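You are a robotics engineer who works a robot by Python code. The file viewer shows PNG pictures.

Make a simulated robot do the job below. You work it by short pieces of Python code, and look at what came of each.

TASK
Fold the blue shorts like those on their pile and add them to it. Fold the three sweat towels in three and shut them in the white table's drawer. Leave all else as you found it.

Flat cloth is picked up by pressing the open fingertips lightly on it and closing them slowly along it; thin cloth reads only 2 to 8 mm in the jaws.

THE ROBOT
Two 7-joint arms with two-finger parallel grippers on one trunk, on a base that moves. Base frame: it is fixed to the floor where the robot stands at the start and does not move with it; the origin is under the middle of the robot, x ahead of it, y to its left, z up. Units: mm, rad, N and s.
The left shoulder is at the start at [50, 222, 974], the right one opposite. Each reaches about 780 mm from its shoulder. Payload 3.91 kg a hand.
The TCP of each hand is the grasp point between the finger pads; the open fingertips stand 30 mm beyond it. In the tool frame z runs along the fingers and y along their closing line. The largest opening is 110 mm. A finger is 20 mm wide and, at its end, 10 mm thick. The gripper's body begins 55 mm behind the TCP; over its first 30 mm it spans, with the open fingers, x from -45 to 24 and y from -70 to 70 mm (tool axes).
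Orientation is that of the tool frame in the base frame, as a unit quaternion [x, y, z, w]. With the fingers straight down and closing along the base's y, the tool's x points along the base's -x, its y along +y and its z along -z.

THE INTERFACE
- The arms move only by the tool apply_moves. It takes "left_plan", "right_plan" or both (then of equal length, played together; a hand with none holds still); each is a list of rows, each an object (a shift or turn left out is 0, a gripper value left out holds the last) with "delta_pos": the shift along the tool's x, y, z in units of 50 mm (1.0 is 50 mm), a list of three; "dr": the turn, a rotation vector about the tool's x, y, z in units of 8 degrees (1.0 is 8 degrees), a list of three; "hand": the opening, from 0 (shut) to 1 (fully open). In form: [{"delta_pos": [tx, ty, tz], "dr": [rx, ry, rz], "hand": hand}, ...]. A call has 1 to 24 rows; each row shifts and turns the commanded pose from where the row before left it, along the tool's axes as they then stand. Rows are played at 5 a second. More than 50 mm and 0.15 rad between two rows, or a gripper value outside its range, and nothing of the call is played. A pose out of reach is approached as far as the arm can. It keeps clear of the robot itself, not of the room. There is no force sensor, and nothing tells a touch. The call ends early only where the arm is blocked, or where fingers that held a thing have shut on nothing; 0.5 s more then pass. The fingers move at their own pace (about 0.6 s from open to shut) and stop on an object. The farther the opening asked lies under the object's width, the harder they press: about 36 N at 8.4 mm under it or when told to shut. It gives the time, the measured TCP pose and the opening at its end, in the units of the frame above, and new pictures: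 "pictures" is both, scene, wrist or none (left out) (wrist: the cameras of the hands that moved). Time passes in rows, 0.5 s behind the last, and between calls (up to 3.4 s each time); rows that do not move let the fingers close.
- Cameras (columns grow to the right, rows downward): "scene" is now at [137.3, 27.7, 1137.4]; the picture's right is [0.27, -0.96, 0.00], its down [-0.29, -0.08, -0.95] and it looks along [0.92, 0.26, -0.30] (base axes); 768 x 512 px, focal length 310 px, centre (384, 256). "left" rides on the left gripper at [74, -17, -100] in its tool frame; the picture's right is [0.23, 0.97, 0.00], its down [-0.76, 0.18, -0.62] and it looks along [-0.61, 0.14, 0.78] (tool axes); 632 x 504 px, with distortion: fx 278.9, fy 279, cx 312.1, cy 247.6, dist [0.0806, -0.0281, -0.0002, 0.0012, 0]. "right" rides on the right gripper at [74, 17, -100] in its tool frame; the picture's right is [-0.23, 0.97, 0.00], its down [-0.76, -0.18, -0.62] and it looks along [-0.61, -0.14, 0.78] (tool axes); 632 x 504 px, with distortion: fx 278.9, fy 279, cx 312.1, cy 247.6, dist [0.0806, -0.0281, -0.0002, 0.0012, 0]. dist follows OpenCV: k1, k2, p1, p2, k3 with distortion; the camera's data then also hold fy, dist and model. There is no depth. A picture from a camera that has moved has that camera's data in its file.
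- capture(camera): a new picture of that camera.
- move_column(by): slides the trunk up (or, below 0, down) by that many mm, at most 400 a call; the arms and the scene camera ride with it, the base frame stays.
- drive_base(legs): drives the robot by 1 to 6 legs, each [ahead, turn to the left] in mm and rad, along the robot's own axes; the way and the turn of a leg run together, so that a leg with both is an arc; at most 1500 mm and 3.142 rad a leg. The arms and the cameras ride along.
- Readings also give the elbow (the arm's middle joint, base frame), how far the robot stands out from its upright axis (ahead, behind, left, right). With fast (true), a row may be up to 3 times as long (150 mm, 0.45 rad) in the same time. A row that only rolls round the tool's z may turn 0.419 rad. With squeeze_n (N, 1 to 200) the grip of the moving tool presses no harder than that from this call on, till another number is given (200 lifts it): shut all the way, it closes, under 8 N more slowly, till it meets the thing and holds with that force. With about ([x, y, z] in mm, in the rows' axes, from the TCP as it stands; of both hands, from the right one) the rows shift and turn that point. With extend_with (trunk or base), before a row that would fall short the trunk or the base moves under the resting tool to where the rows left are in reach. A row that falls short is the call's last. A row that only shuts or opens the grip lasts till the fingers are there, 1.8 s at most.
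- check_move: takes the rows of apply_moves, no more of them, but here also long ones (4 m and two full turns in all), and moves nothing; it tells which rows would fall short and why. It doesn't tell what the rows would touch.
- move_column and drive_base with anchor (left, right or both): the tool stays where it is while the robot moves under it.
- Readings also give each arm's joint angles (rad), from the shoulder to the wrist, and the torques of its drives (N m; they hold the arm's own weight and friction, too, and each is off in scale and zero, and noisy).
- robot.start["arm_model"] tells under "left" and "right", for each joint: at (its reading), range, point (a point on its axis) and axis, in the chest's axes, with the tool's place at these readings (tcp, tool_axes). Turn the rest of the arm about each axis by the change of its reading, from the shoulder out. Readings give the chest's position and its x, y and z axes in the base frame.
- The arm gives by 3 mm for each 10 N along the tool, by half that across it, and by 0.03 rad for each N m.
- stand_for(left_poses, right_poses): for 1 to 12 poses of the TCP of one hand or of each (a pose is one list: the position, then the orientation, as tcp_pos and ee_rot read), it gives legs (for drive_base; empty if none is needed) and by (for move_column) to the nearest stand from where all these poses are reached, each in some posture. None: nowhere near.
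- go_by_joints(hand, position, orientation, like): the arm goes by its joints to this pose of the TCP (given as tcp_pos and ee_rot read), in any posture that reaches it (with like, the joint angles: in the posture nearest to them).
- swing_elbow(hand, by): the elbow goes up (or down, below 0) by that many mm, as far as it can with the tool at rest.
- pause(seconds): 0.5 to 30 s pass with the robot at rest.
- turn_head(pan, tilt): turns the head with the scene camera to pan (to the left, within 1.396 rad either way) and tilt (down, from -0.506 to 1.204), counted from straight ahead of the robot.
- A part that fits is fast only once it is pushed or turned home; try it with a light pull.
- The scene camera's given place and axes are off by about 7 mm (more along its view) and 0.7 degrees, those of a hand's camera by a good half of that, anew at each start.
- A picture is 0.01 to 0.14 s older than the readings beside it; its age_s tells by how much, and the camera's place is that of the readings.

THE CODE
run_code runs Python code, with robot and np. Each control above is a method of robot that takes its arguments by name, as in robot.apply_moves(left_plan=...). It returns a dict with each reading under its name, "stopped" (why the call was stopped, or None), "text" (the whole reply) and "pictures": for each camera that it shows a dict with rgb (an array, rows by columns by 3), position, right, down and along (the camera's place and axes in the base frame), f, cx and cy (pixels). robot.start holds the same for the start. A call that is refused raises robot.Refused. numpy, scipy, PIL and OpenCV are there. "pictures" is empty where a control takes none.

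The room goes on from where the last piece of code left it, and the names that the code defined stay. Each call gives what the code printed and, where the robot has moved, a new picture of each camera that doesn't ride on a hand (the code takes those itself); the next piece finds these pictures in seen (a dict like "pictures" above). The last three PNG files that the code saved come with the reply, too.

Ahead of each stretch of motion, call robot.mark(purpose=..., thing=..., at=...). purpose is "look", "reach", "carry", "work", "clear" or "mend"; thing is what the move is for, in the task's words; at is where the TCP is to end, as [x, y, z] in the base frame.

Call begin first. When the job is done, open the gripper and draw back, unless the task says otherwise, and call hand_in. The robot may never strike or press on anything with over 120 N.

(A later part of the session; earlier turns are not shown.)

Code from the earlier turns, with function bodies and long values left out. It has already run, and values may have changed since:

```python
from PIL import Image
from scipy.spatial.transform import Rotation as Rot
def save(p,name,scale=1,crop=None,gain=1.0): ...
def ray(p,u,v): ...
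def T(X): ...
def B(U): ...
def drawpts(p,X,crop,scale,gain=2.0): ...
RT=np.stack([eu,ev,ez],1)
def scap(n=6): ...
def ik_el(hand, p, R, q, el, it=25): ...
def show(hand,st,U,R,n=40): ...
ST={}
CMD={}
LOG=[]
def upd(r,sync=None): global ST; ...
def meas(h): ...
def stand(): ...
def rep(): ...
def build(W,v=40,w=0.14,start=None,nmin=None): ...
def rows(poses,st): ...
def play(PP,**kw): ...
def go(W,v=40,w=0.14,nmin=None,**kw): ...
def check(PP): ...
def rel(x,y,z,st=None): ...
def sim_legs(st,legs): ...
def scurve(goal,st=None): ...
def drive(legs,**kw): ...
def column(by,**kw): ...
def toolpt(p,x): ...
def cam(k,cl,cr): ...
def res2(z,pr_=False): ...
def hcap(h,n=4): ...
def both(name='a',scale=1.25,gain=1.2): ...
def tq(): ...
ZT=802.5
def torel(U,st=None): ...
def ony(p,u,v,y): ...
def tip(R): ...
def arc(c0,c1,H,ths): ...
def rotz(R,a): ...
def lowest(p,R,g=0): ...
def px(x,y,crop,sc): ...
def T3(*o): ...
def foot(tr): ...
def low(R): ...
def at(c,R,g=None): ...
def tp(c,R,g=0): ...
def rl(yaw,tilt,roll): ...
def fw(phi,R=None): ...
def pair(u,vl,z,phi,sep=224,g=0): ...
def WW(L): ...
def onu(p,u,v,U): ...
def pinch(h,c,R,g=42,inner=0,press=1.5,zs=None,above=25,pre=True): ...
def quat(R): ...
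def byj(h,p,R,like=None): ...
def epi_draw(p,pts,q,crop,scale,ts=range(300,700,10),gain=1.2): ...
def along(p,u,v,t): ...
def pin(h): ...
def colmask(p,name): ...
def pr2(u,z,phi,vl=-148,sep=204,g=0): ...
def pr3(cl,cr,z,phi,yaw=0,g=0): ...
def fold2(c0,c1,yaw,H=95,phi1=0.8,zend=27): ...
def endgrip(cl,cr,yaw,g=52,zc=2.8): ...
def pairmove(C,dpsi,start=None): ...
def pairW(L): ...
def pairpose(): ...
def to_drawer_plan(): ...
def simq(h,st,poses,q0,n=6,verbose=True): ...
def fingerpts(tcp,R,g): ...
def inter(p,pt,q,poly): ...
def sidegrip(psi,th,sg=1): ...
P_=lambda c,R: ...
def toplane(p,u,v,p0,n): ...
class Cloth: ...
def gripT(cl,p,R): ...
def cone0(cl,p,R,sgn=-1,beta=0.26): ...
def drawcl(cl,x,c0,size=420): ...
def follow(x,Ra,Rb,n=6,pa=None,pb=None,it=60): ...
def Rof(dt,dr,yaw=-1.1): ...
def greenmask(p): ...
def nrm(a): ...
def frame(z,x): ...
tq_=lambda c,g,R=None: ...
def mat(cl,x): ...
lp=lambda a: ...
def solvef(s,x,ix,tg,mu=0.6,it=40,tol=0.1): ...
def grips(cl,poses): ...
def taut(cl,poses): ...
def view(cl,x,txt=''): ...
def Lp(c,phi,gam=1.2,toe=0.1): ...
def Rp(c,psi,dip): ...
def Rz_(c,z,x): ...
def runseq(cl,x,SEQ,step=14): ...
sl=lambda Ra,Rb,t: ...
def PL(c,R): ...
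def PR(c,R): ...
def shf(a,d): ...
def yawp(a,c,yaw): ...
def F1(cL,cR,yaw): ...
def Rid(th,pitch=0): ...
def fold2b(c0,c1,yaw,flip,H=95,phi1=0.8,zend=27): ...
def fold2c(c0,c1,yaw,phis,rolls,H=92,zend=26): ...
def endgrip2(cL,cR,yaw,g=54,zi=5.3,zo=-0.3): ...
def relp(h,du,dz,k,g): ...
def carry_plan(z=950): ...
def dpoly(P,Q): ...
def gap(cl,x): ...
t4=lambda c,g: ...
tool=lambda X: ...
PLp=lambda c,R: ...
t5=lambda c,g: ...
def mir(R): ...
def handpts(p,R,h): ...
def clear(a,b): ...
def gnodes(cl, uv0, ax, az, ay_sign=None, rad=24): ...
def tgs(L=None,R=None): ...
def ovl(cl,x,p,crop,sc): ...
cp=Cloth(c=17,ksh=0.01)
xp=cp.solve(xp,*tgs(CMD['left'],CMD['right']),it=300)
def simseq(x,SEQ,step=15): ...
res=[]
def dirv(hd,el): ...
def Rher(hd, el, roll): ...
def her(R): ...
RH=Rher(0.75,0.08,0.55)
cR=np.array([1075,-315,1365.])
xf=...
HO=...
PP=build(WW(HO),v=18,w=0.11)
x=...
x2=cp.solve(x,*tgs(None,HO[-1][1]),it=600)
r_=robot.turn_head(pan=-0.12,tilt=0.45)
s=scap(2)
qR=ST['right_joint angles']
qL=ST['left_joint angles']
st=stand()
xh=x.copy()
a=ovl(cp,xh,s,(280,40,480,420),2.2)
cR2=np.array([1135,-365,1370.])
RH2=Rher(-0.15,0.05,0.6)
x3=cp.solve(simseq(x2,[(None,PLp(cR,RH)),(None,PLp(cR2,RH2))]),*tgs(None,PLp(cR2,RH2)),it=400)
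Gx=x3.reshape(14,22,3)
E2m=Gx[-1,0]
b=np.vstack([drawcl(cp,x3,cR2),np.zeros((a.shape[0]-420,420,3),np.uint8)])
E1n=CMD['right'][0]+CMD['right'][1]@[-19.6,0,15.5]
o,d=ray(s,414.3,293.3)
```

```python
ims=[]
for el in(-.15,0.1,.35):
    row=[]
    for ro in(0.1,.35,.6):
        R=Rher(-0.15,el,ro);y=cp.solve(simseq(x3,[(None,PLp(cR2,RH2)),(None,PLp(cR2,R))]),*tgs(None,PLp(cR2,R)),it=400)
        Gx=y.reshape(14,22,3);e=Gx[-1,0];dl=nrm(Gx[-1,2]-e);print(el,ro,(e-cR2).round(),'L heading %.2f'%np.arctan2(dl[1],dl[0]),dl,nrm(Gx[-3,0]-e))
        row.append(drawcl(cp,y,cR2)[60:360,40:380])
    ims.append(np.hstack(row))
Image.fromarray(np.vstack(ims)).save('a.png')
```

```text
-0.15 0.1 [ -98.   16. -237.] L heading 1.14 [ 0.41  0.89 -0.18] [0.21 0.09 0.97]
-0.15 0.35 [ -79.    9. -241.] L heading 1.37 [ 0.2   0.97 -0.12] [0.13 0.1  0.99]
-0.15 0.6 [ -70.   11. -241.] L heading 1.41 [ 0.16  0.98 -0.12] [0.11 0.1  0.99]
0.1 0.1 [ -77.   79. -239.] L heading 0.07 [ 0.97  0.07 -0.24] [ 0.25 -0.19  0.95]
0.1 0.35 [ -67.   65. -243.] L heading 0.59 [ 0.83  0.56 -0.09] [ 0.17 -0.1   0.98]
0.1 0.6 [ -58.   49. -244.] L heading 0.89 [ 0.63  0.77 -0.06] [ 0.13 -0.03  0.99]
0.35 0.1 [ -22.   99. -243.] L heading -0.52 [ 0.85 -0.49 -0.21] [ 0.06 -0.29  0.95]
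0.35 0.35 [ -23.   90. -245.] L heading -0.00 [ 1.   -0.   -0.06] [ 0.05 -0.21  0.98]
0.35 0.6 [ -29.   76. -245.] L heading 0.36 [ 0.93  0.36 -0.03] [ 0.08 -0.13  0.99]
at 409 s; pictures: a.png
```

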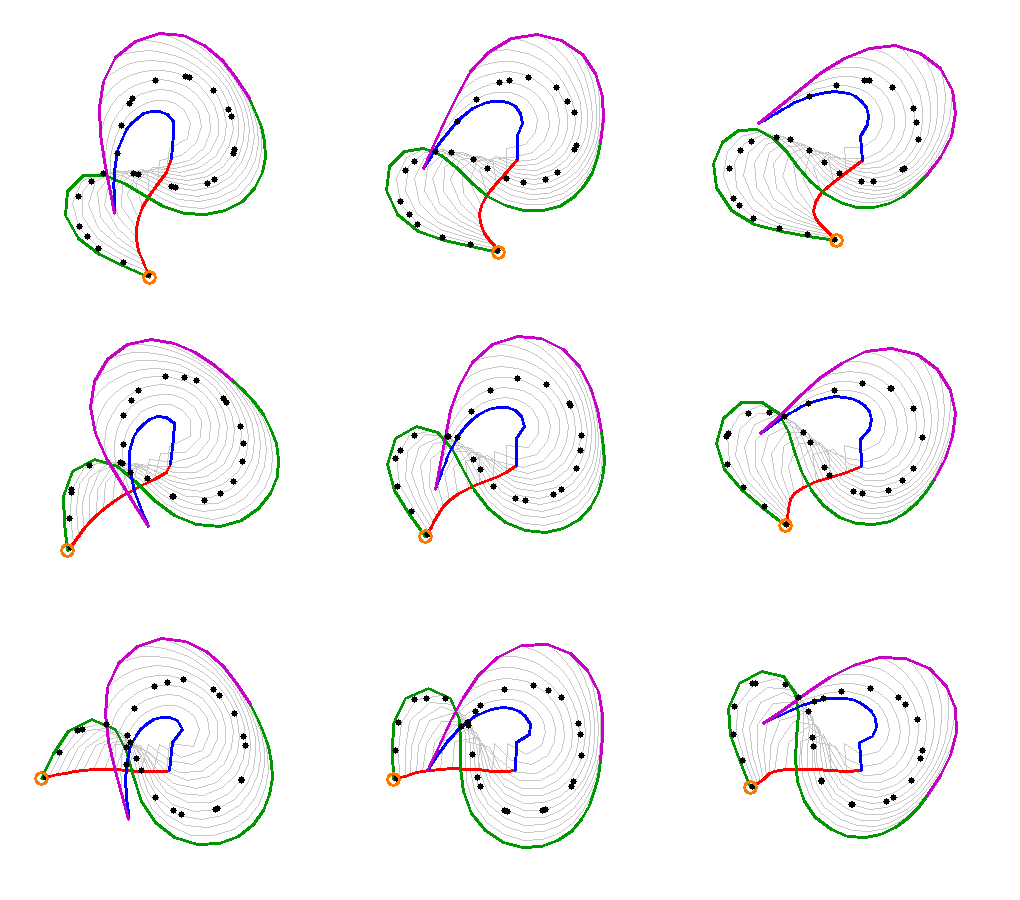

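```python
cR2=np.array([1165,-355,1372.]);RH2=Rher(0.0,0.35,0.38)
def Pg(c,R,g): return (np.array(c,float)-25*R[:,2],R,g)
RLc=CMD['left'][1];cLc=CMD['left'][0]+25*RLc[:,2]
SEQ=[(Pg(cLc-3*RLc[:,2],RLc,20),PLp(cR,RH)),
     (Pg(cLc-45*RLc[:,2]+[0,0,3],Rher(-1.0,.08,-.62),28),PLp(cR+[6,-3,0],sl(RH,RH2,.06))),
     (Pg((1045,-195,1190),Rher(-.6,.2,-.35),34),PLp(cR+(cR2-cR)*.55,sl(RH,RH2,.5))),
     (Pg((1035,-262,1092),Rher(.08,.36,0),38),PLp(cR2,RH2))]
PP=build(WW(SEQ),v=[20,16,20,20],w=0.09,nmin=[2,2,1,1])
y=x2.copy()
for i,(a,b) in enumerate(zip(PP['left'],PP['right'])):
    y=cp.solve(y,*tgs(None,b),it=40)
    if i%2==0: print(i,clear(a,b),np.linalg.norm(handpts(a[0],a[1],'left')[:,None]-y[None],axis=2).min().round(),end=' | ')
y=cp.solve(y,*tgs(None,b),it=300);x4=y;Gx=y.reshape(14,22,3);print(Gx[-1,0],nrm(Gx[-1,2]-Gx[-1,0]))
simq('right',st,[p[:2] for p in PP['right'][5::6]+PP['right'][-1:]],qR,n=3)
simq('left',st,[p[:2] for p in PP['left'][2::3]+PP['left'][-1:]],qL,n=3)
check(PP)
```

```text
0 117.0 23.0 | 2 122.0 33.0 | 4 133.0 67.0 | 6 122.0 70.0 | 8 130.0 76.0 | 10 132.0 81.0 | 12 122.0 85.0 | 14 121.0 82.0 | 16 134.0 78.0 | 18 147.0 86.0 | [1128.98 -269.1  1127.09] [ 0.99  0.15 -0.06]
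  right [1069. -336. 1363.] q [ 1.02 -0.05 -0.07  2.    0.57 -1.33  0.47] err 0.000 el [ 313. -205. -140.] wd 351
  right [1110. -348. 1364.] q [ 0.97 -0.1  -0.18  1.93  0.14 -1.1   0.49] err 0.000 el [ 306. -190. -150.] wd 366
  right [1136. -354. 1364.] q [ 0.94 -0.18 -0.23  1.83 -0.25 -0.92  0.56] err 0.000 el [ 298. -165. -155.] wd 389
  right [1142. -355. 1363.] q [ 0.93 -0.22 -0.23  1.79 -0.4  -0.86  0.6 ] err 0.000 el [ 295. -153. -156.] wd 398
  left [1088. -227. 1260.] q [ 1.46  0.79 -1.28  1.82  1.56 -0.15  0.63] err 0.001 el [272. 420. -18.] wd 392
  left [1059. -194. 1252.] q [ 1.17  0.86 -0.96  2.04  0.85 -0.34  1.12] err 0.000 el [244. 438. -69.] wd 341
  left [1032. -183. 1206.] q [ 0.74  0.76 -0.7   2.26  0.23 -0.56  1.26] err 0.000 el [ 213.  418. -155.] wd 287
  left [1021. -184. 1167.] q [ 0.49  0.58 -0.68  2.32 -0.25 -0.71  1.2 ] err 0.000 el [ 185.  376. -217.] wd 272
  left [1016. -201. 1134.] q [ 0.35  0.36 -0.76  2.26 -0.71 -0.82  1.14] err 0.000 el [ 160.  314. -262.] wd 287
  left [1012. -234. 1103.] q [ 0.26  0.13 -0.87  2.06 -1.22 -0.91  1.19] err 0.000 el [ 139.  246. -284.] wd 337
  left [1012. -264. 1083.] q [ 0.27 -0.01 -0.94  1.84 -1.51 -1.03  1.28] err 0.000 el [ 141.  205. -284.] wd 386
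20 rows: every row is in reach
at 411 s; pictures: scene
```

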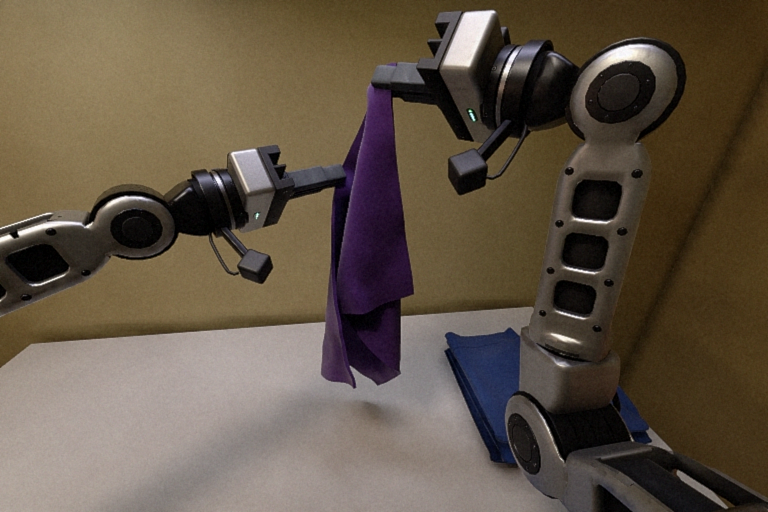

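```python
RLg=Rher(.1,.36,0)
def rolly(R,a): return R@Rot.from_euler('y',a).as_matrix()
def lay(c,phi,sep=235,aL=-.35,aR=-.38):
    return (Pg((c[0],-240+sep/2,c[1]),rolly(fw(phi),aL),0),Pg((c[0],-240-sep/2,c[1]),rolly(fw(phi),aR),0))
print(rolly(fw(0),-.38)[:,2])
EX=[(Pg((1145,-267,1135),RLg,0),PLp(cR2,RH2)),(Pg((1130,-180,1190),sl(RLg,lay((0,0),.8)[0][1],.5),0),PLp((1165,-355,1340),sl(RH2,lay((0,0),.8)[1][1],.5))),lay((1165,1310),.8),lay((1120,ZT+422),.65),lay((1010,ZT+305),.35),lay((858,ZT+135),-.2),lay((960,ZT+22),-.5)]
simq('left',st,[p[0][:2] for p in SEQ+EX],qL,n=6);simq('right',st,[p[1][:2] for p in SEQ+EX],qR,n=6)
check(build(WW(SEQ+EX),v=30));print([clear(*e) for e in EX])
```

```text
[-0.   -0.37 -0.93]
  left [1094. -238. 1260.] q [ 1.44  0.74 -1.25  1.77  1.65 -0.17  0.53] err 0.001 el [281. 409. -24.] wd 401
  left [1072. -202. 1259.] q [ 1.43  0.89 -1.24  1.92  1.37 -0.16  0.81] err 0.001 el [252. 441. -21.] wd 370
  left [1025. -181. 1185.] q [ 0.58  0.67 -0.65  2.3  -0.02 -0.61  1.22] err 0.000 el [ 195.  397. -194.] wd 276
  left [1012. -264. 1083.] q [ 0.25 -0.02 -0.92  1.84 -1.53 -1.01  1.27] err 0.000 el [ 136.  201. -285.] wd 386
  left [1122. -269. 1126.] q [ 0.55 -0.14 -0.76  1.53 -1.39 -0.9   1.29] err 0.000 el [ 215.  168. -243.] wd 450
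  left [1107. -171. 1192.] q [ 0.87  0.5  -0.69  2.07  0.2  -1.06  0.03] err 0.001 el [ 265.  354. -160.] wd 335
  left [1148. -114. 1326.] q [ 1.69  0.48 -0.82  1.32  1.18 -1.56 -0.98] err 0.000 el [318. 346.  47.] wd 488
  left [1106. -114. 1243.] q [ 1.51  0.59 -0.82  1.6   1.24 -1.61 -0.82] err 0.001 el [305. 377.  -2.] wd 437
  left [1002. -114. 1130.] q [ 1.25  0.76 -0.81  1.99  1.41 -1.68 -0.53] err 0.000 el [268. 417. -58.] wd 352
  left [ 863. -114.  961.] q [ 0.81  0.91 -0.93  2.2   1.53 -1.58 -0.38] err 0.000 el [ 199.  448. -126.] wd 302
  left [ 971. -114.  845.] q [ 0.87  0.54 -1.07  1.28  1.56 -1.67 -0.85] err 0.000 el [ 259.  360. -162.] wd 494
  right [1057. -332. 1363.] q [ 1.04 -0.05 -0.02  1.98  0.72 -1.4   0.46] err 0.000 el [ 316. -207. -133.] wd 356
  right [1062. -334. 1363.] q [ 1.03 -0.05 -0.04  1.98  0.67 -1.37  0.46] err 0.000 el [ 315. -207. -136.] wd 354
  right [1102. -346. 1364.] q [ 0.98 -0.09 -0.16  1.95  0.23 -1.15  0.48] err 0.000 el [ 307. -194. -148.] wd 361
  right [1142. -355. 1363.] q [ 0.93 -0.22 -0.23  1.79 -0.4  -0.86  0.6 ] err 0.000 el [ 295. -154. -156.] wd 398
  right [1142. -355. 1363.] q [ 0.93 -0.22 -0.23  1.79 -0.4  -0.86  0.6 ] err 0.000 el [ 295. -154. -156.] wd 398
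  right [1142. -346. 1343.] q [ 1.19 -0.35 -0.3   1.53 -0.73 -1.51  1.24] err 0.000 el [ 315. -114.  -86.] wd 450
  right [1148. -348. 1326.] q [ 1.57 -0.35 -0.18  1.01 -0.5  -1.94  1.78] err 0.000 el [ 328. -117.   20.] wd 531
  right [1106. -348. 1243.] q [ 1.28 -0.35 -0.2   1.26 -0.56 -1.96  1.7 ] err 0.149 el [ 322. -116.  -60.] wd 497
  right [1002. -348. 1129.] q [ 0.62 -0.35 -0.32  1.84 -0.76 -1.96  1.51] err 0.389 el [ 226. -114. -215.] wd 387
  right [ 863. -348.  960.] q [-0.18 -0.35 -0.45  2.13 -0.91 -1.96  1.44] err 0.463 el [  17. -112. -275.] wd 318
  right [ 971. -348.  845.] q [ 1.21  0.09 -1.66  0.97  1.47 -1.87  2.39] err 0.449 el [ 328. -228. -108.] wd 537
49 rows: every row is in reach
[np.float64(65.0), np.float64(54.0), np.float64(48.0), np.float64(48.0), np.float64(48.0), np.float64(48.0), np.float64(48.0)]
at 411 s; pictures: scene
```

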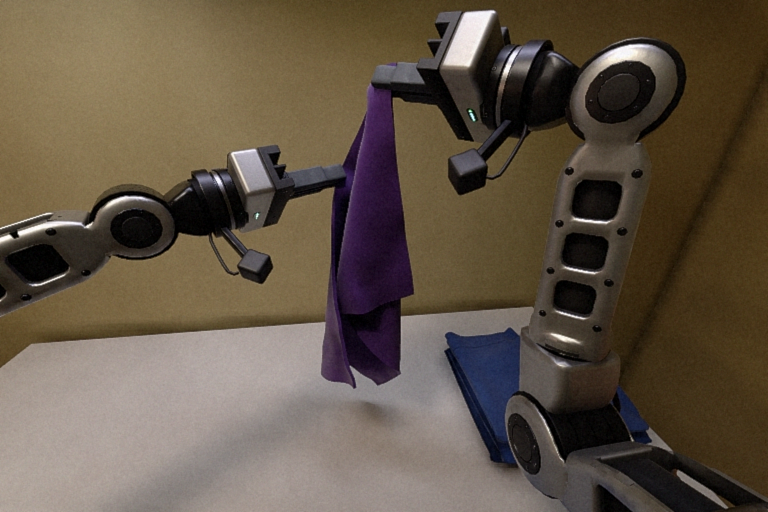

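```python
robot.mark(purpose='reach',thing='purple sweat towel (second corner)',at=B(SEQ[-1][0][0]).tolist())
play(PP);rep()
```

```text
t 415.4 stopped None stand [ 549.83 -249.02   -0.02 1198.2 ]
  left [1013.3 -265.9 1082.4] err [ 1.7 -2.  -0.8] rot err 0.006 grip 38.4 q [ 0.28 -0.01 -0.96  1.84 -1.51 -1.05  1.27] el [699. -48. 915.]
  right [1141.9 -354.  1363.7] err [0.4 1.  0.3] rot err 0.005 grip 2.7 q [ 0.94 -0.17 -0.27  1.8  -0.39 -0.89  0.65] el [ 848. -420. 1042.]
at 416 s; pictures: scene
```

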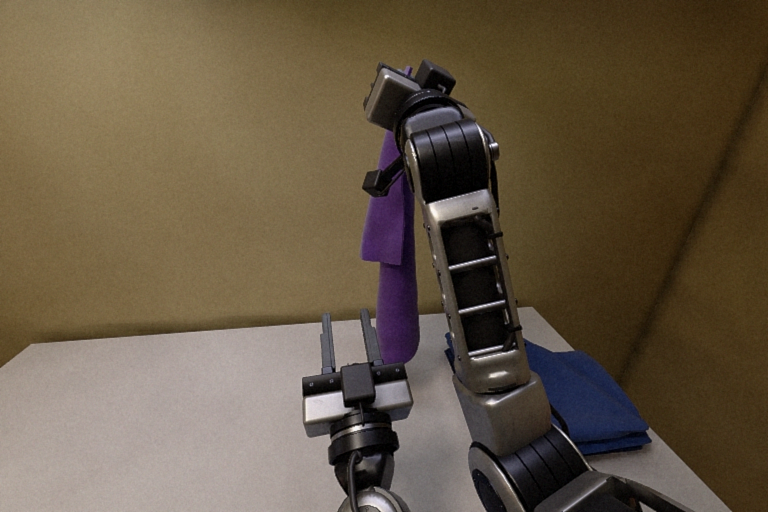

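```python
s=scap(3);l=hcap('left');save(s,'s',3.2,crop=(230,100,490,420),gain=1.6);save(l,'l',2,gain=1.4)
```

```text
at 418 s; pictures: s.png, l.png
```

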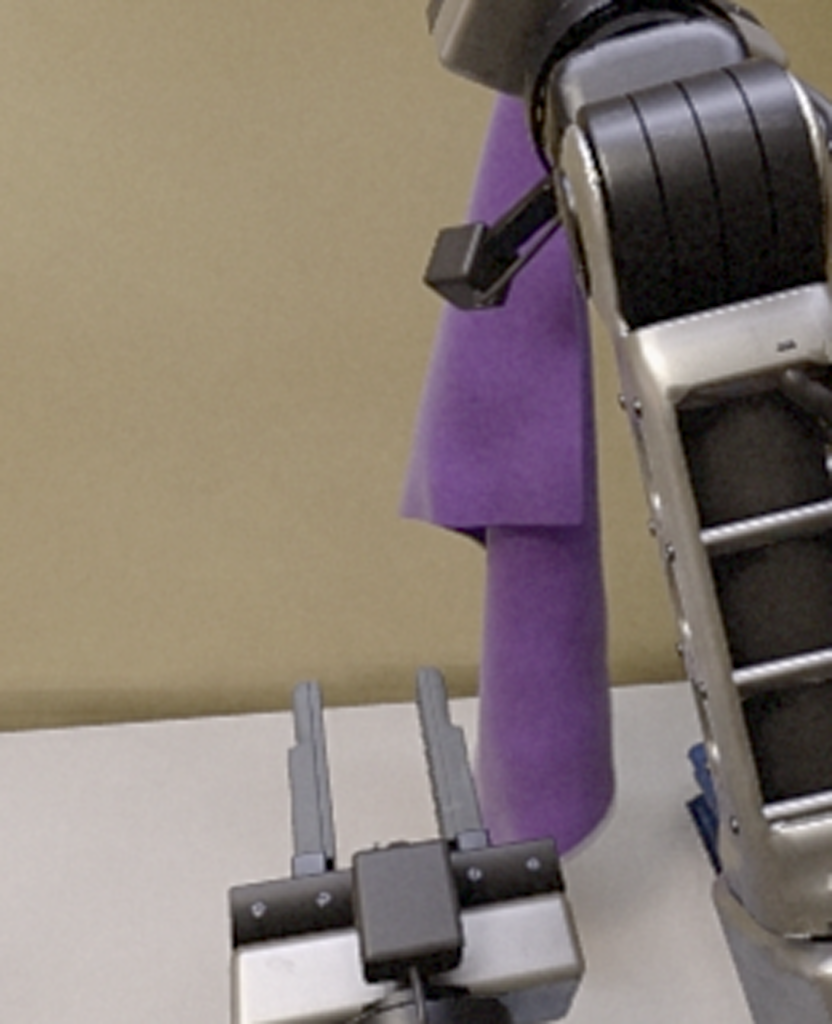

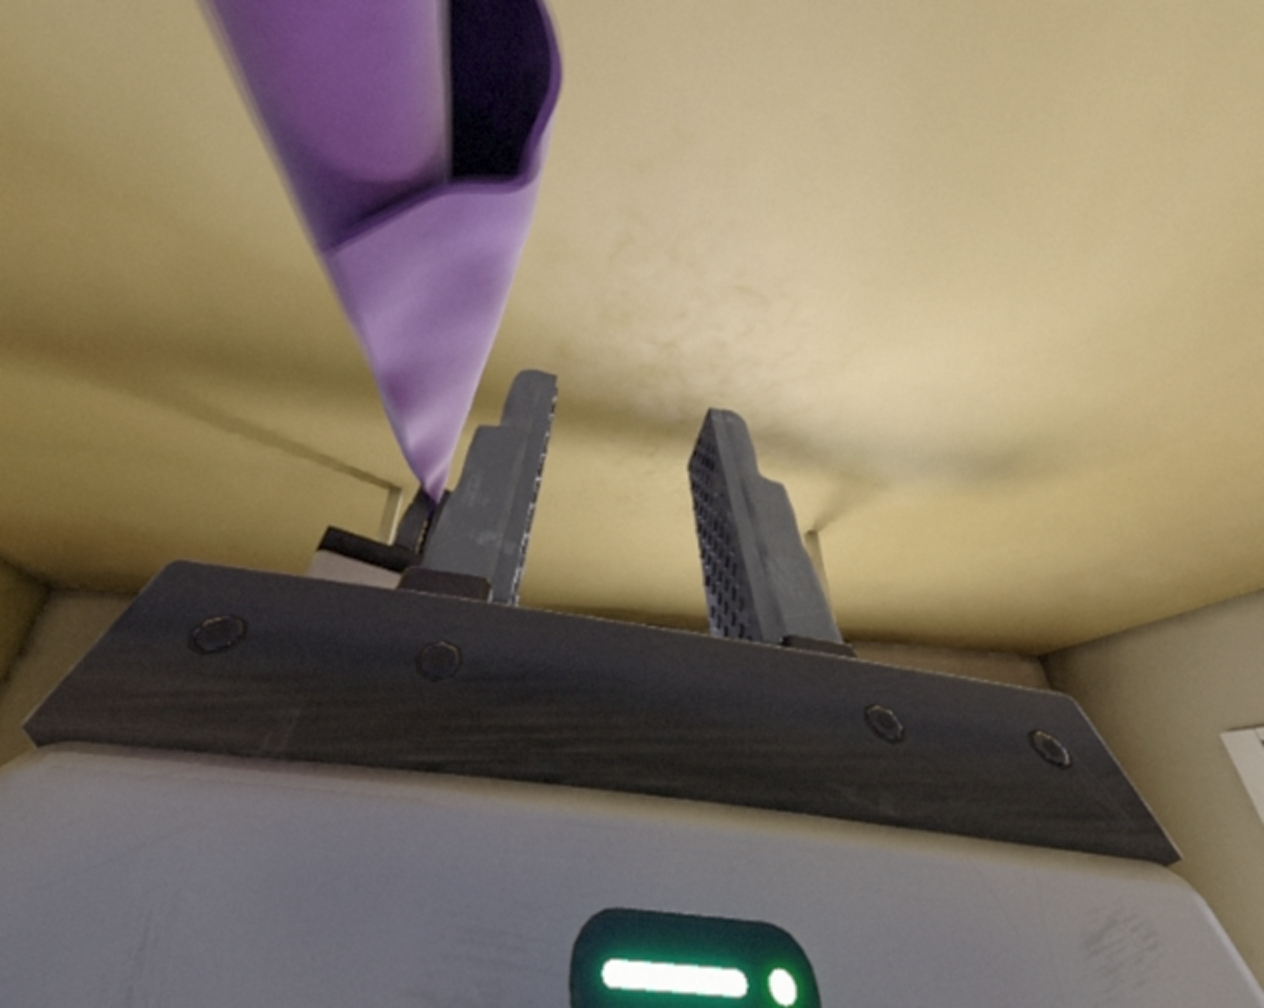

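```python
s=scap(3);l=hcap('left')
cs=(345,200,435,290);cl_=(130,0,310,180)
a=drawpts(s,np.zeros((0,3))+B([0,0,0]),cs,8,1.8) if False else None
save(s,'s',9,crop=cs,gain=1.8);save(l,'l',5,crop=cl_,gain=1.2)
```

```text
at 420 s; pictures: s.png, l.png
```

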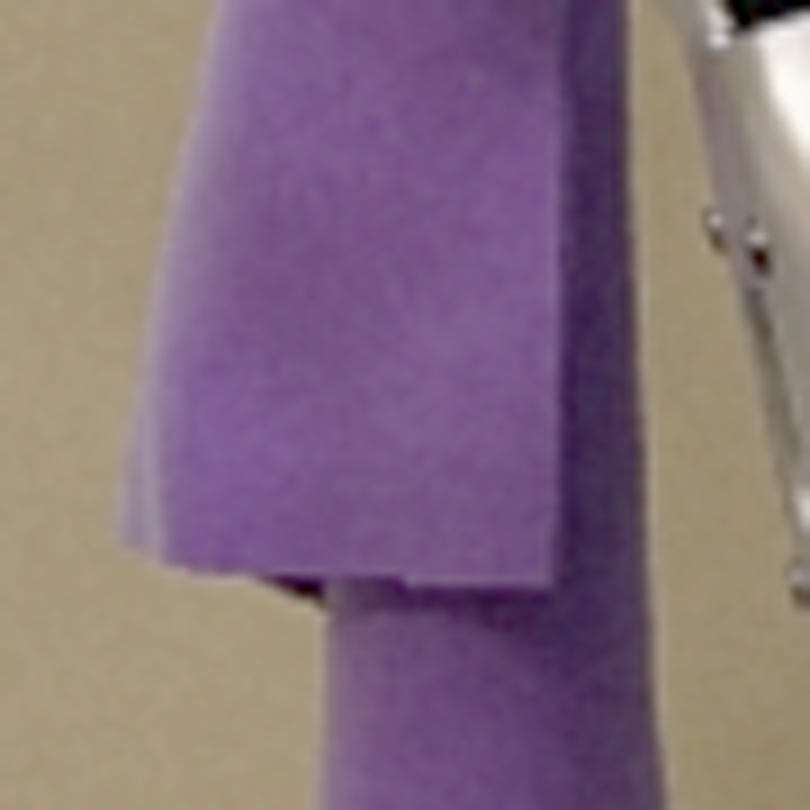

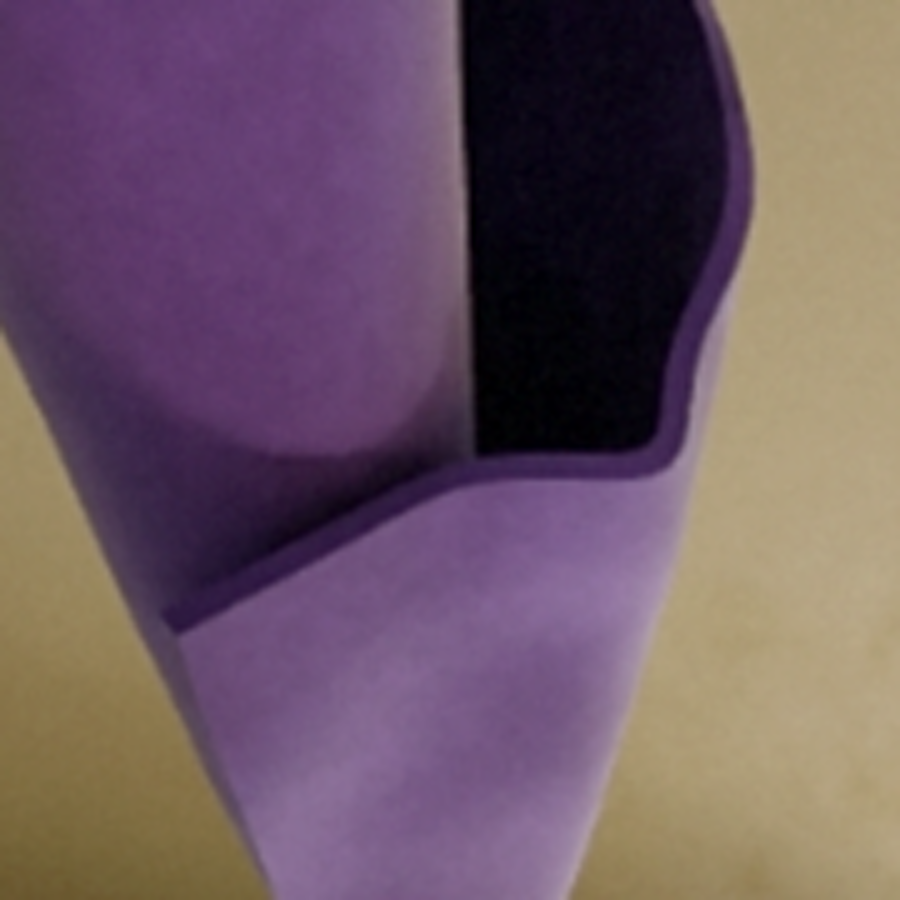

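```python
E2,e=T3((s,*px(555,586,cs,9)),(l,*px(180,634,cl_,5)));print(E2,e,np.linalg.norm(E2-(CMD['right'][0]+CMD['right'][1]@[-19.6,0,15.5])))
poly=[px(*p,cl_,5) for p in[(180,634),(300,570),(440,492),(500,478),(650,476),(685,455)]]
for p in[(480,586),(410,584),(300,576),(180,568)]: print(inter(s,px(*p,cs,9),l,poly))
poly2=[px(*p,cl_,5) for p in[(180,634),(235,790),(272,895)]]
for p in[(558,450),(562,300)]: print('S',inter(s,px(*p,cs,9),l,poly2))
# bundle behind: silhouettes
for nm,pt,pl in[('left sil',(326,700),[(460,0),(475,450)]),('right sil',(645,600),[(0,320),(120,580),(240,830)])]:
    print(nm,inter(s,px(*pt,cs,9),l,[px(*p,cl_,5) for p in pl]))
for z in (1120,1090):
  for nm,p,pt in[('s left',s,px(326,700,cs,9)),('s right',s,px(650,700,cs,9))]:
    o,d=ray(p,*pt);print(nm,[T(o+d*t).round() for t in(500,540)])
print(T(l['position']),T(s['position']))
```

```text
[1120.2 -359.3 1121. ] [1.8 1.8] 266.51015711275653
(array([1126.7, -349.3, 1117.8]), 0.09)
(array([1136. , -338.6, 1114.1]), 0.11)
(array([1150.5, -320.6, 1109.3]), 0.03)
(array([1157.8, -299.4, 1108.5]), 0.05)
S (array([1138.3, -364.6, 1137.8]), 0.02)
S (array([1142.7, -364.9, 1164.2]), 0.03)
left sil (array([1179.4, -327.8, 1066.6]), 1.67)
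right sil (array([1149.3, -383. , 1101.8]), 1.94)
s left [array([1133., -323., 1093.]), array([1167., -328., 1073.])]
s right [array([1123., -380., 1095.]), array([1156., -389., 1076.])]
s left [array([1133., -323., 1093.]), array([1167., -328., 1073.])]
s right [array([1123., -380., 1095.]), array([1156., -389., 1076.])]
[ 950.41 -288.03  977.61] [ 702.78 -265.33 1341.32]
at 420 s; pictures: none, as the robot has not moved
```

```python
qR=ST['right_joint angles'];qL=ST['left_joint angles'];st=stand()
def plane(p,a,b): return nrm(RT.T@np.cross(ray(p,*a)[1],ray(p,*b)[1]))
Lr=nrm(np.array([1136,-338.6,1114.1])-E2)
n1=plane(s,px(555,586,cs,9),px(562,300,cs,9));n2=plane(l,px(180,634,cl_,5),px(235,790,cl_,5))
for n_ in(n1,n2): S_=nrm(np.cross(n_,Lr));print(S_*np.sign(S_[2]))
S_=nrm(np.cross(n2,Lr));S_*=np.sign(S_[2]);Sr=S_
cR3=np.array([1150,-275,1378.]);ya=-0.42;Y=Rot.from_euler('z',ya).as_matrix();RH3=Y@RH2
mv=lambda P:cR3+Y@(np.array(P)-cR2)
E2n=mv(E2);Ln=Y@Lr;Sn=Y@Sr;print(E2n,Ln,Sn,'bundle',mv([1182,-362,1100]))
be=0.52;zf=np.cos(be)*Ln+np.sin(be)*Sn;RG=frame(zf,-Sn);print(her(RG))
nn=np.cross(Ln,Sn)
cG=E2n+17*Ln+16*Sn+2*nn   # point 5 mm behind the tips' centre
print(RG.T@(E2n-(cG-25*zf)))
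SQ=[(Pg(cG-60*zf,RG,24),PLp(cR3,RH3)),(Pg(cG,RG,24),PLp(cR3,RH3))]
print([clear(*e) for e in SQ])
simq('left',st,[p[0][:2] for p in SQ],qL);simq('right',st,[p[1][:2] for p in SQ[:1]],qR)
check(build(WW(SQ),v=15,w=.08))
show('right',st,*SQ[0][1][:2])
```

```text
[ 0.49 -0.09  0.87]
[ 0.64 -0.25  0.72]
[1107.34 -260.66 1127.  ] [ 0.85  0.46 -0.26] [ 0.49 -0.49  0.72] bundle [1162.67 -288.32 1106.  ]
[0.16 0.14 0.71]
[5.44 2.   2.3 ]
[np.float64(95.0), np.float64(69.0)]
  left [1047. -275. 1121.] q [ 0.41 -0.19 -0.86  1.82 -1.21 -1.17  0.22] err 0.000 el [ 177.  151. -260.] wd 392
  left [1106. -266. 1130.] q [ 0.54 -0.2  -0.75  1.66 -1.12 -1.09  0.26] err 0.001 el [ 211.  151. -241.] wd 425
  right [1129. -265. 1369.] q [ 1.14 -0.35 -0.6   1.39 -1.1  -1.25  1.15] err 0.001 el [ 308. -109.  -99.] wd 475
14 rows: left hand would fall short: row 8 (row 8: the arm would meet the robot's body; short by 5.0 mm and 0.052 rad; another posture of the arm reaches the last pose; with extend_with the robot looks for a place from which the rows are in reach)
   [ 1.14 -0.35 -0.6   1.39 -1.1  -1.25  1.15] el [ 308. -109.  -99.] wr [415.  64. 106.]
   [ 1.14 -0.35 -0.6   1.39 -1.1  -1.25  1.15] el [ 308. -109.  -99.] wr [415.  64. 106.]
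   [ 1.14 -0.35 -0.6   1.39 -1.1  -1.25  1.15] el [ 308. -109.  -99.] wr [415.  64. 106.]
   [ 1.15 -0.35 -0.6   1.39 -1.1  -1.25  1.15] el [ 308. -109.  -99.] wr [415.  64. 106.]
   [ 1.15 -0.35 -0.61  1.39 -1.09 -1.26  1.15] el [ 309. -111.  -98.] wr [415.  64. 106.]
   [ 1.15 -0.34 -0.62  1.39 -1.08 -1.27  1.16] el [ 310. -113.  -97.] wr [415.  64. 106.]
   [ 1.38 -0.12 -0.95  1.39 -0.74 -1.52  1.36] el [ 340. -171.  -45.] wr [415.  64. 106.]
   [ 1.38 -0.12 -0.95  1.39 -0.74 -1.52  1.36] el [ 340. -171.  -45.] wr [415.  64. 106.]
   [ 1.4  -0.1  -0.98  1.39 -0.71 -1.54  1.37] el [ 342. -175.  -39.] wr [415.  64. 106.]
   [ 1.14 -0.35 -0.6   1.39  2.04  1.25 -1.99] el [ 308. -109.  -99.] wr [415.  64. 106.]
   [ 1.14 -0.35 -0.6   1.39  2.04  1.25 -1.99] el [ 308. -109.  -99.] wr [415.  64. 106.]
   [ 1.24 -0.24 -0.75  1.39  2.2   1.38 -1.91] el [ 325. -139.  -79.] wr [415.  64. 106.]
   [ 1.34 -0.15 -0.9   1.39  2.35  1.49 -1.82] el [ 337. -163.  -54.] wr [415.  64. 106.]
   [ 1.39 -0.11 -0.96  1.39  2.41  1.53 -1.78] el [ 341. -172.  -43.] wr [415.  64. 106.]
   [ 1.39 -0.11 -0.97  1.39  2.42  1.53 -1.77] el [ 341. -174.  -41.] wr [415.  64. 106.]
   [ 2.17 -0.03 -1.97  1.39 -2.79  1.69 -0.98] el [ 300. -195.  161.] wr [415.  64. 106.]
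   [ 2.2  -0.04 -2.01  1.39 -2.75  1.68 -0.95] el [ 295. -192.  167.] wr [415.  64. 106.]
at 420 s; pictures: scene
```

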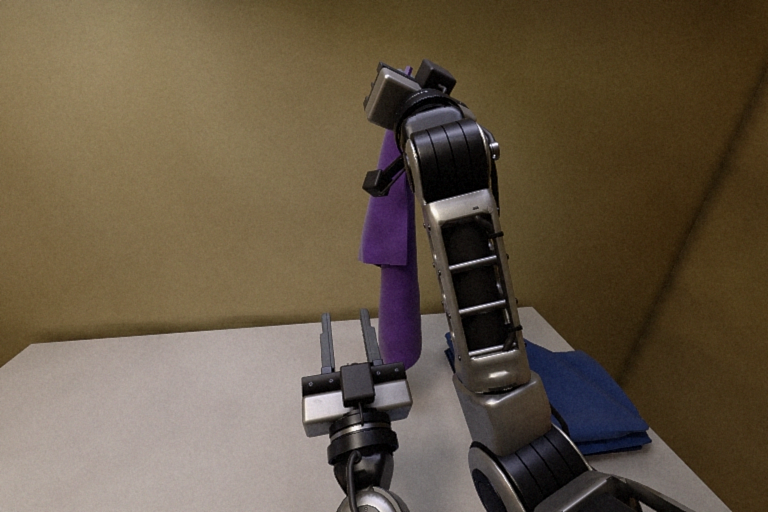

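```python
l1=hcap('left',1);s=scap(2);l=hcap('left',1);s1=scap(1)
A=[drawpts(p,B(E2)[None],cl_,4,1.2) for p in(l1,l)];Bb=[drawpts(p,B(E2)[None],cs,8,1.8) for p in(s,s1)]
Image.fromarray(np.hstack(A)).save('l.png');Image.fromarray(np.hstack(Bb)).save('s.png')
```

```text
at 420 s; pictures: l.png, s.png
```

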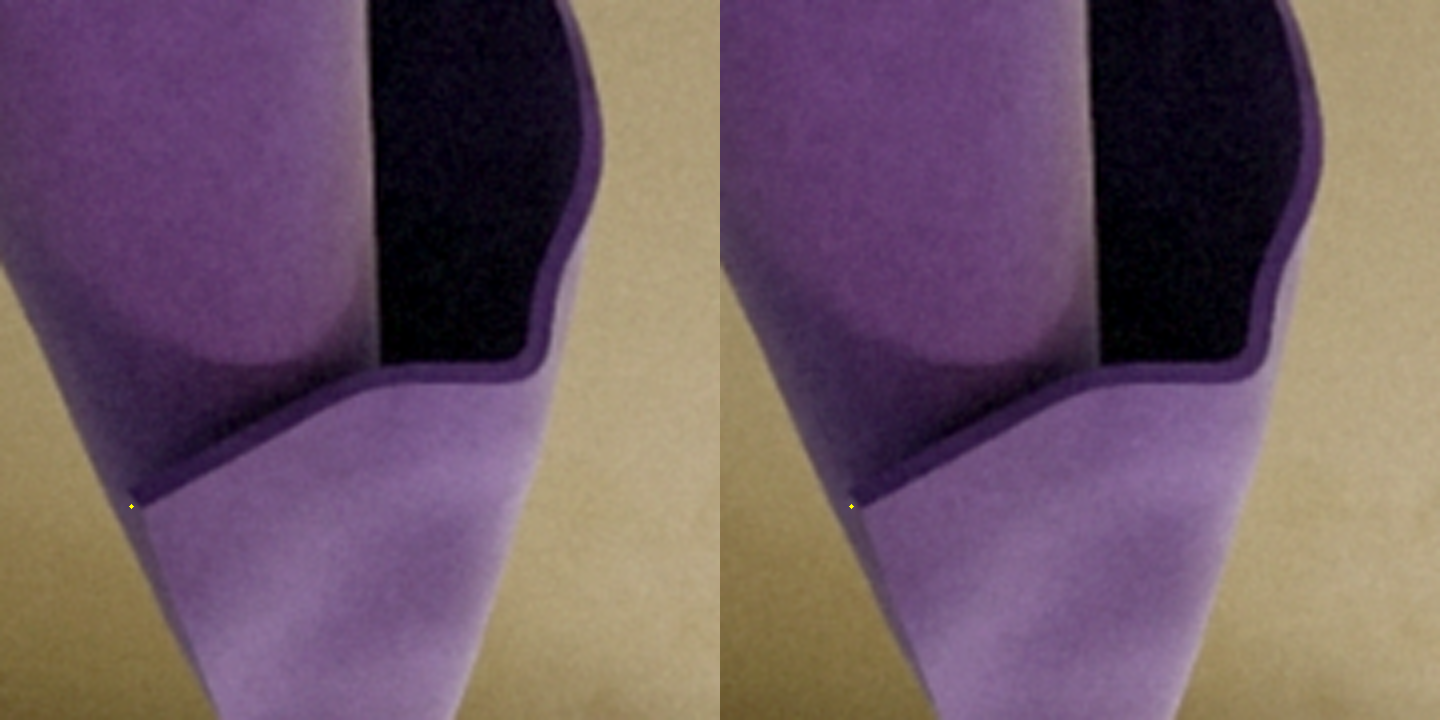

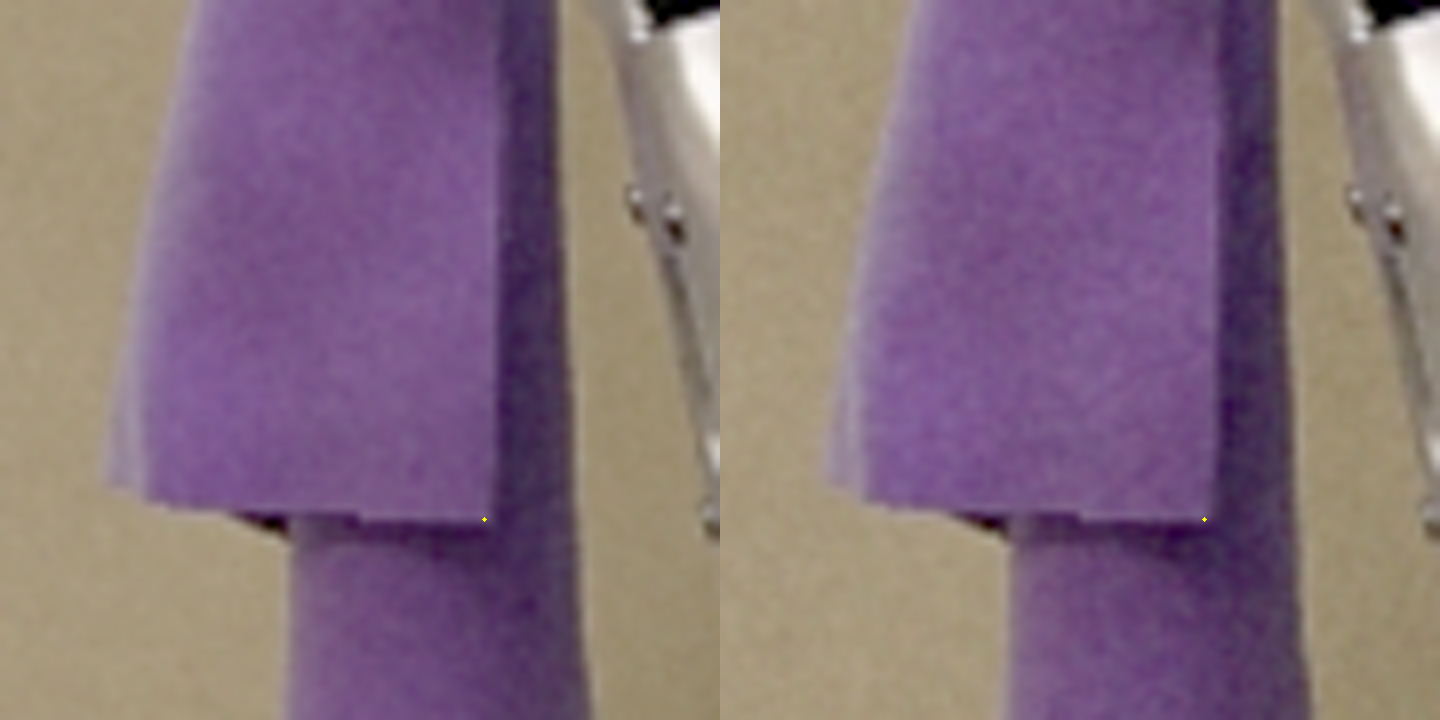

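```python
robot.mark(purpose='reach',thing='purple sweat towel (second corner; right elbow up to make room)',at=B(CMD['right'][0]).tolist())
r_=robot.swing_elbow(hand='right',by=210);LOG.append(r_['text']);upd(r_);rep()
qR=ST['right_joint angles'];qL=ST['left_joint angles'];st=stand()
cR3=np.array([1152,-272,1378.]);ya=-0.3;Y=Rot.from_euler('z',ya).as_matrix();RH3=Y@RH2
Sr=nrm([.44,-.06,.89]);Sr=nrm(Sr-(Sr@Lr)*Lr)
E2n=mv(E2);Ln=Y@Lr;Sn=Y@Sr;print(E2n,Ln,Sn,'bundle',mv([1182,-362,1100]))
be=0.55;zf=np.cos(be)*Ln+np.sin(be)*Sn;RG=frame(zf,-Sn);print(her(RG))
nn=np.cross(Ln,Sn);cG=E2n+17*Ln+16*Sn
SQ=[(Pg(cG-62*zf,RG,26),PLp(cR3,RH3)),(Pg(cG,RG,26),PLp(cR3,RH3))]
print([clear(*e) for e in SQ])
simq('left',st,[p[0][:2] for p in SQ],qL);simq('right',st,[p[1][:2] for p in SQ[:1]],qR)
check(build(WW(SQ),v=15,w=.08))
```

```text
t 422.1 stopped None stand [ 549.83 -249.02   -0.02 1197.5 ]
  left [1013.5 -265.6 1082.9] err [ 1.8 -1.7 -0.3] rot err 0.005 grip 38.4 q [ 0.28 -0.01 -0.95  1.84 -1.51 -1.04  1.27] el [699. -48. 914.]
  right [1141.3 -355.4 1363.5] err [-0.2 -0.4  0.1] rot err 0.005 grip 2.7 q [ 1.77  0.57 -1.49  1.81 -0.11 -1.21  1.92] el [ 853. -620. 1252.]
[1107.93 -262.87 1127.  ] [ 0.79  0.56 -0.26] [ 0.42 -0.18  0.89] bundle [1166.17 -283.71 1106.  ]
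[0.41 0.25 0.4 ]
[np.float64(112.0), np.float64(75.0)]
  left [1051. -290. 1115.] q [ 0.44 -0.34 -0.85  1.51 -1.58 -1.29  0.74] err 0.000 el [ 179.  108. -243.] wd 454
  left [1106. -266. 1131.] q [ 0.56 -0.32 -0.73  1.42 -1.5  -1.2   0.76] err 0.001 el [ 211.  115. -227.] wd 469
  right [1130. -265. 1369.] q [ 1.82  0.11 -1.52  1.48 -0.12 -1.63  1.82] err 0.000 el [ 339. -234.   74.] wd 459
12 rows: every row is in reach
at 422 s; pictures: scene
```

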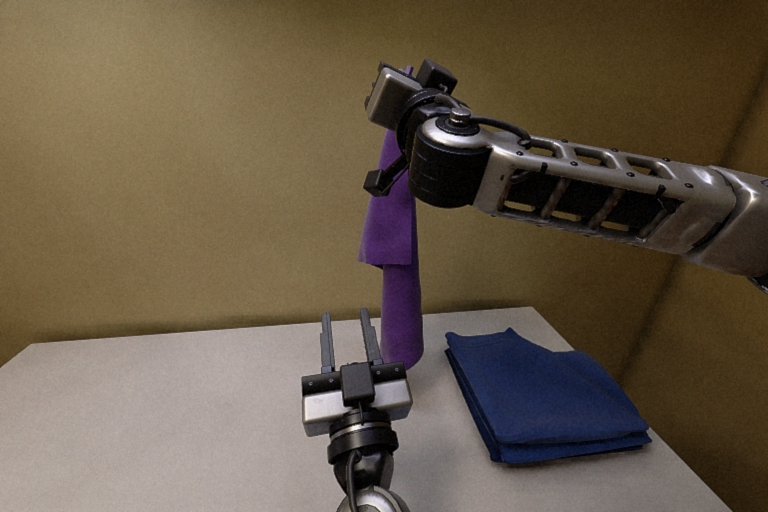

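```python
robot.mark(purpose='reach',thing='purple sweat towel (second corner)',at=B(SQ[1][0][0]).tolist())
go(WW(SQ[:1]),v=15,w=.08,nmin=12);rep()
```

```text
t 425.5 stopped None stand [ 549.83 -249.02   -0.02 1197.9 ]
  left [1052.1 -291.  1115.1] err [ 1.5 -1.3 -0.3] rot err 0.005 grip 26.4 q [ 0.54 -0.27 -0.96  1.51 -1.45 -1.43  0.75] el [ 761. -125.  962.]
  right [1128.9 -264.4 1369.8] err [-0.7  0.6  0.4] rot err 0.007 grip 2.7 q [ 1.8   0.11 -1.5   1.5  -0.14 -1.64  1.8 ] el [ 889. -490. 1268.]
at 426 s; pictures: scene
```

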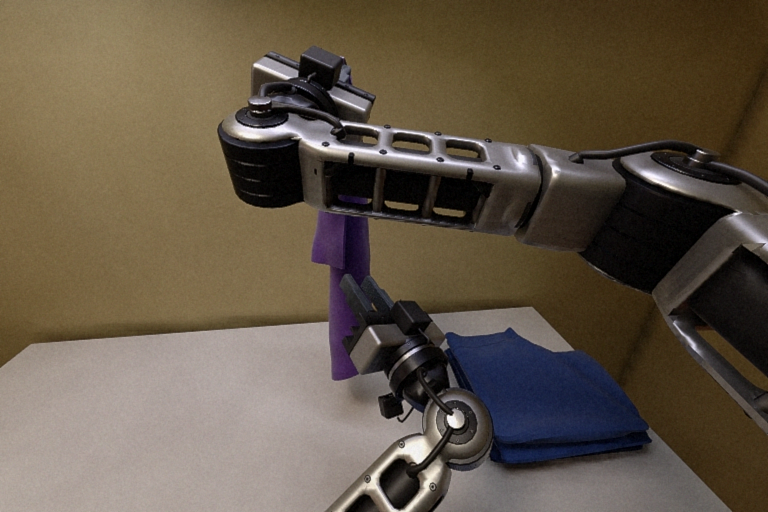

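```python
s=scap(3);l=hcap('left')
X=np.vstack([fingerpts(*SQ[1][0]),B(E2n)])
cs=(290,190,420,320);cl_=(200,30,420,250)
a=drawpts(s,X,cs,6,1.8);b=drawpts(l,X,cl_,3.545,1.3)
Image.fromarray(np.hstack([a,b[:780]])).save('a.png')
```

```text
at 428 s; pictures: a.png
```

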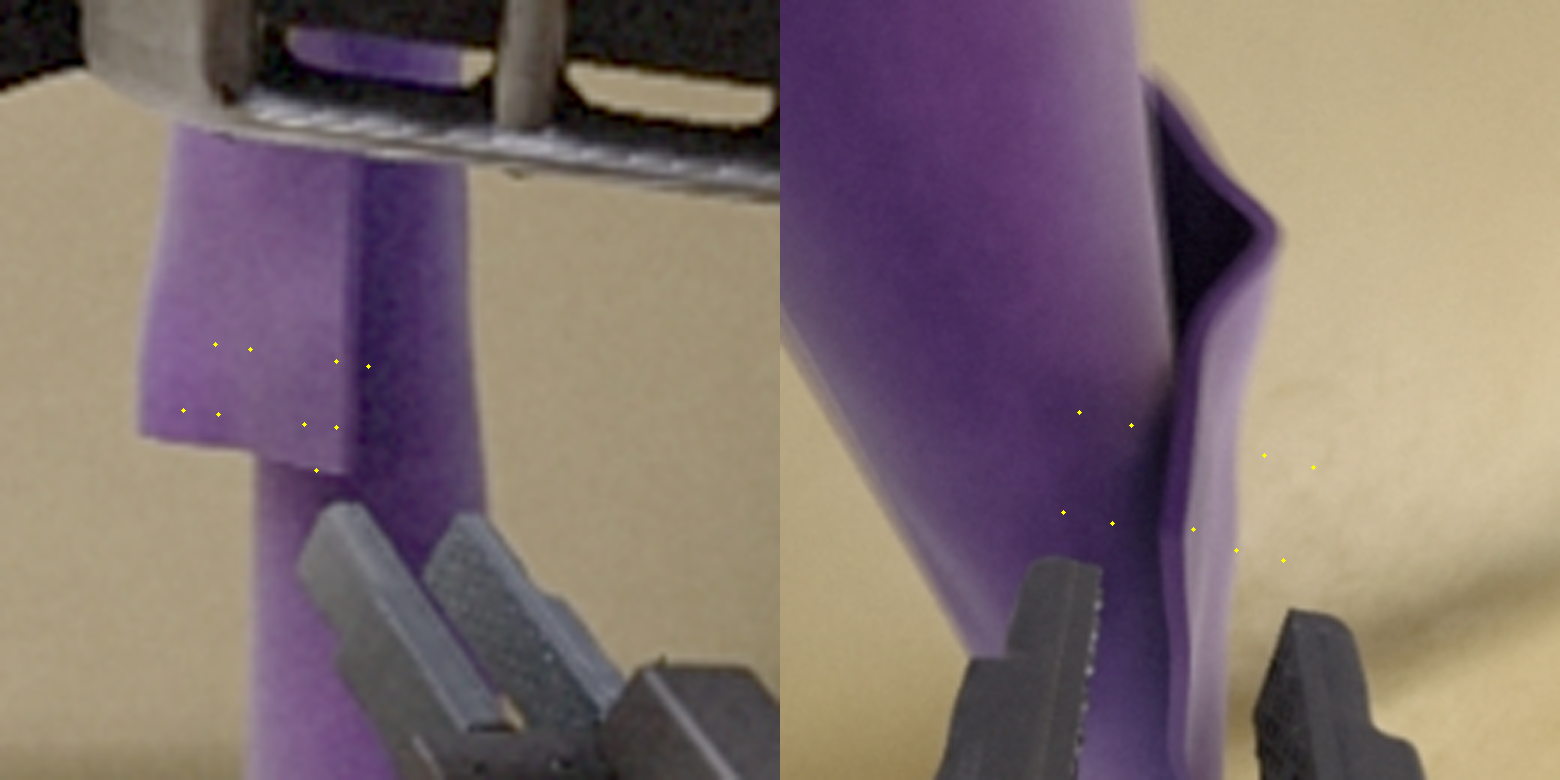

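```python
s=scap(2);l=hcap('left',2)
E2b,e=T3((s,*px(345,472,cs,6)),(l,*px(1183-780,540,cl_,3.545)));print(E2b,e,E2n,RG.T@(E2b-SQ[1][0][0]))
a=drawpts(s,X,cs,6,1.8);b=drawpts(l,X,cl_,3.545,1.3)
Image.fromarray(np.hstack([a,b[:780]])).save('a.png')
```

```text
[1105.7 -267.9 1126.6] [2. 2.] [1107.93 -262.87 1127.  ] [ 2.74 -3.21 -1.87]
at 430 s; pictures: a.png
```

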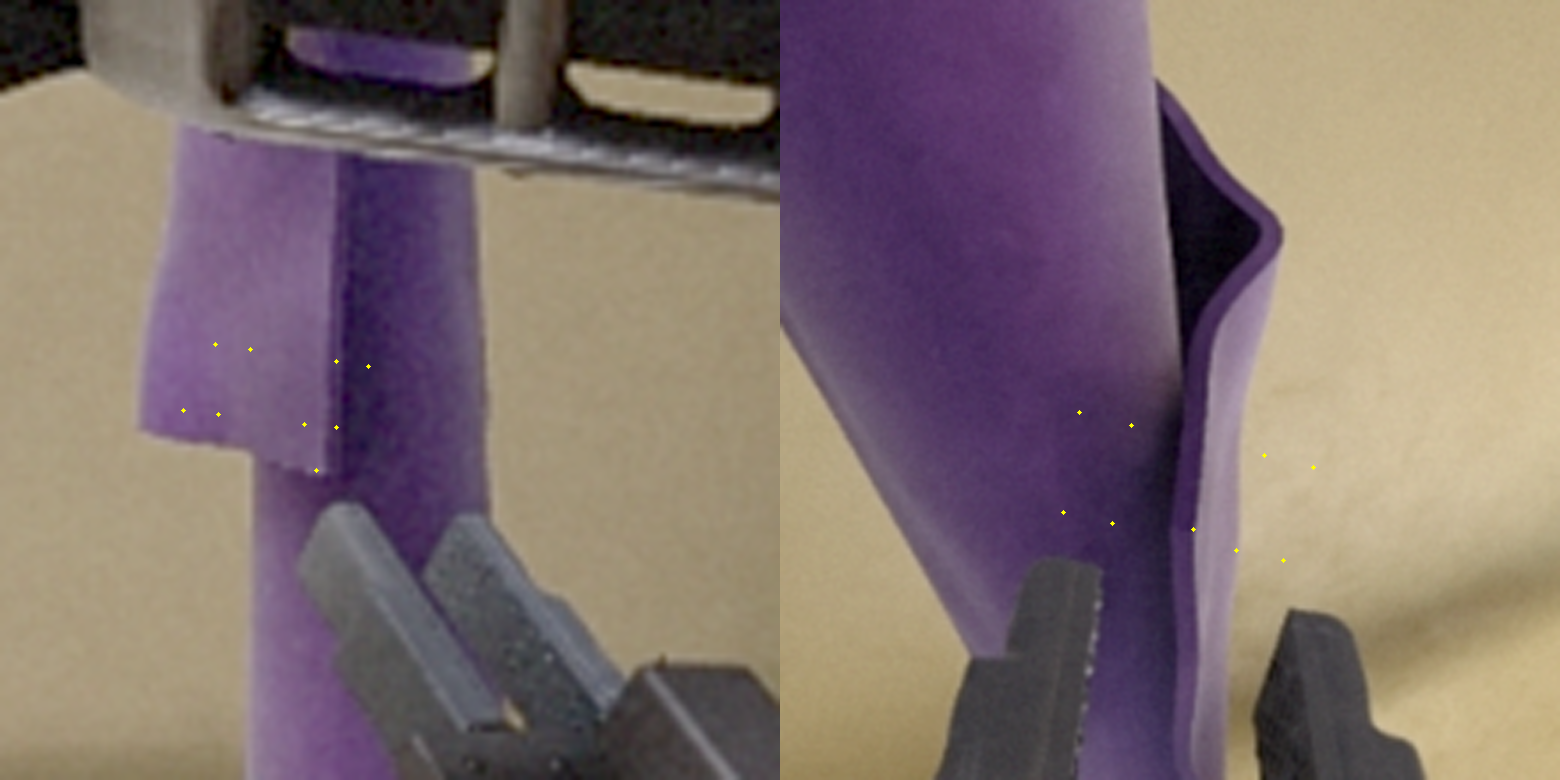

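```python
cG2=cG-2*zf+RG[:,1]*1.0
go({'left':[Pg(cG2,RG,22)]},v=15)
s=scap(1);l=hcap('left',1)
a=drawpts(s,X[-1:],cs,6,1.8);b=drawpts(l,X[-1:],cl_,3.545,1.3)
Image.fromarray(np.hstack([a,b[:780]])).save('a.png');rep()
```

```text
t 431.1 stopped None stand [ 549.83 -249.02   -0.02 1197.9 ]
  left [1105.9 -266.8 1129.6] err [ 2.4 -1.  -1. ] rot err 0.003 grip 23.4 q [ 0.64 -0.24 -0.85  1.43 -1.36 -1.33  0.77] el [ 788. -116.  978.]
  right [1129.2 -264.4 1369.6] err [-0.4  0.7  0.2] rot err 0.007 grip 2.7 q [ 1.8   0.12 -1.5   1.5  -0.14 -1.64  1.8 ] el [ 889. -491. 1268.]
at 432 s; pictures: scene, a.png
```

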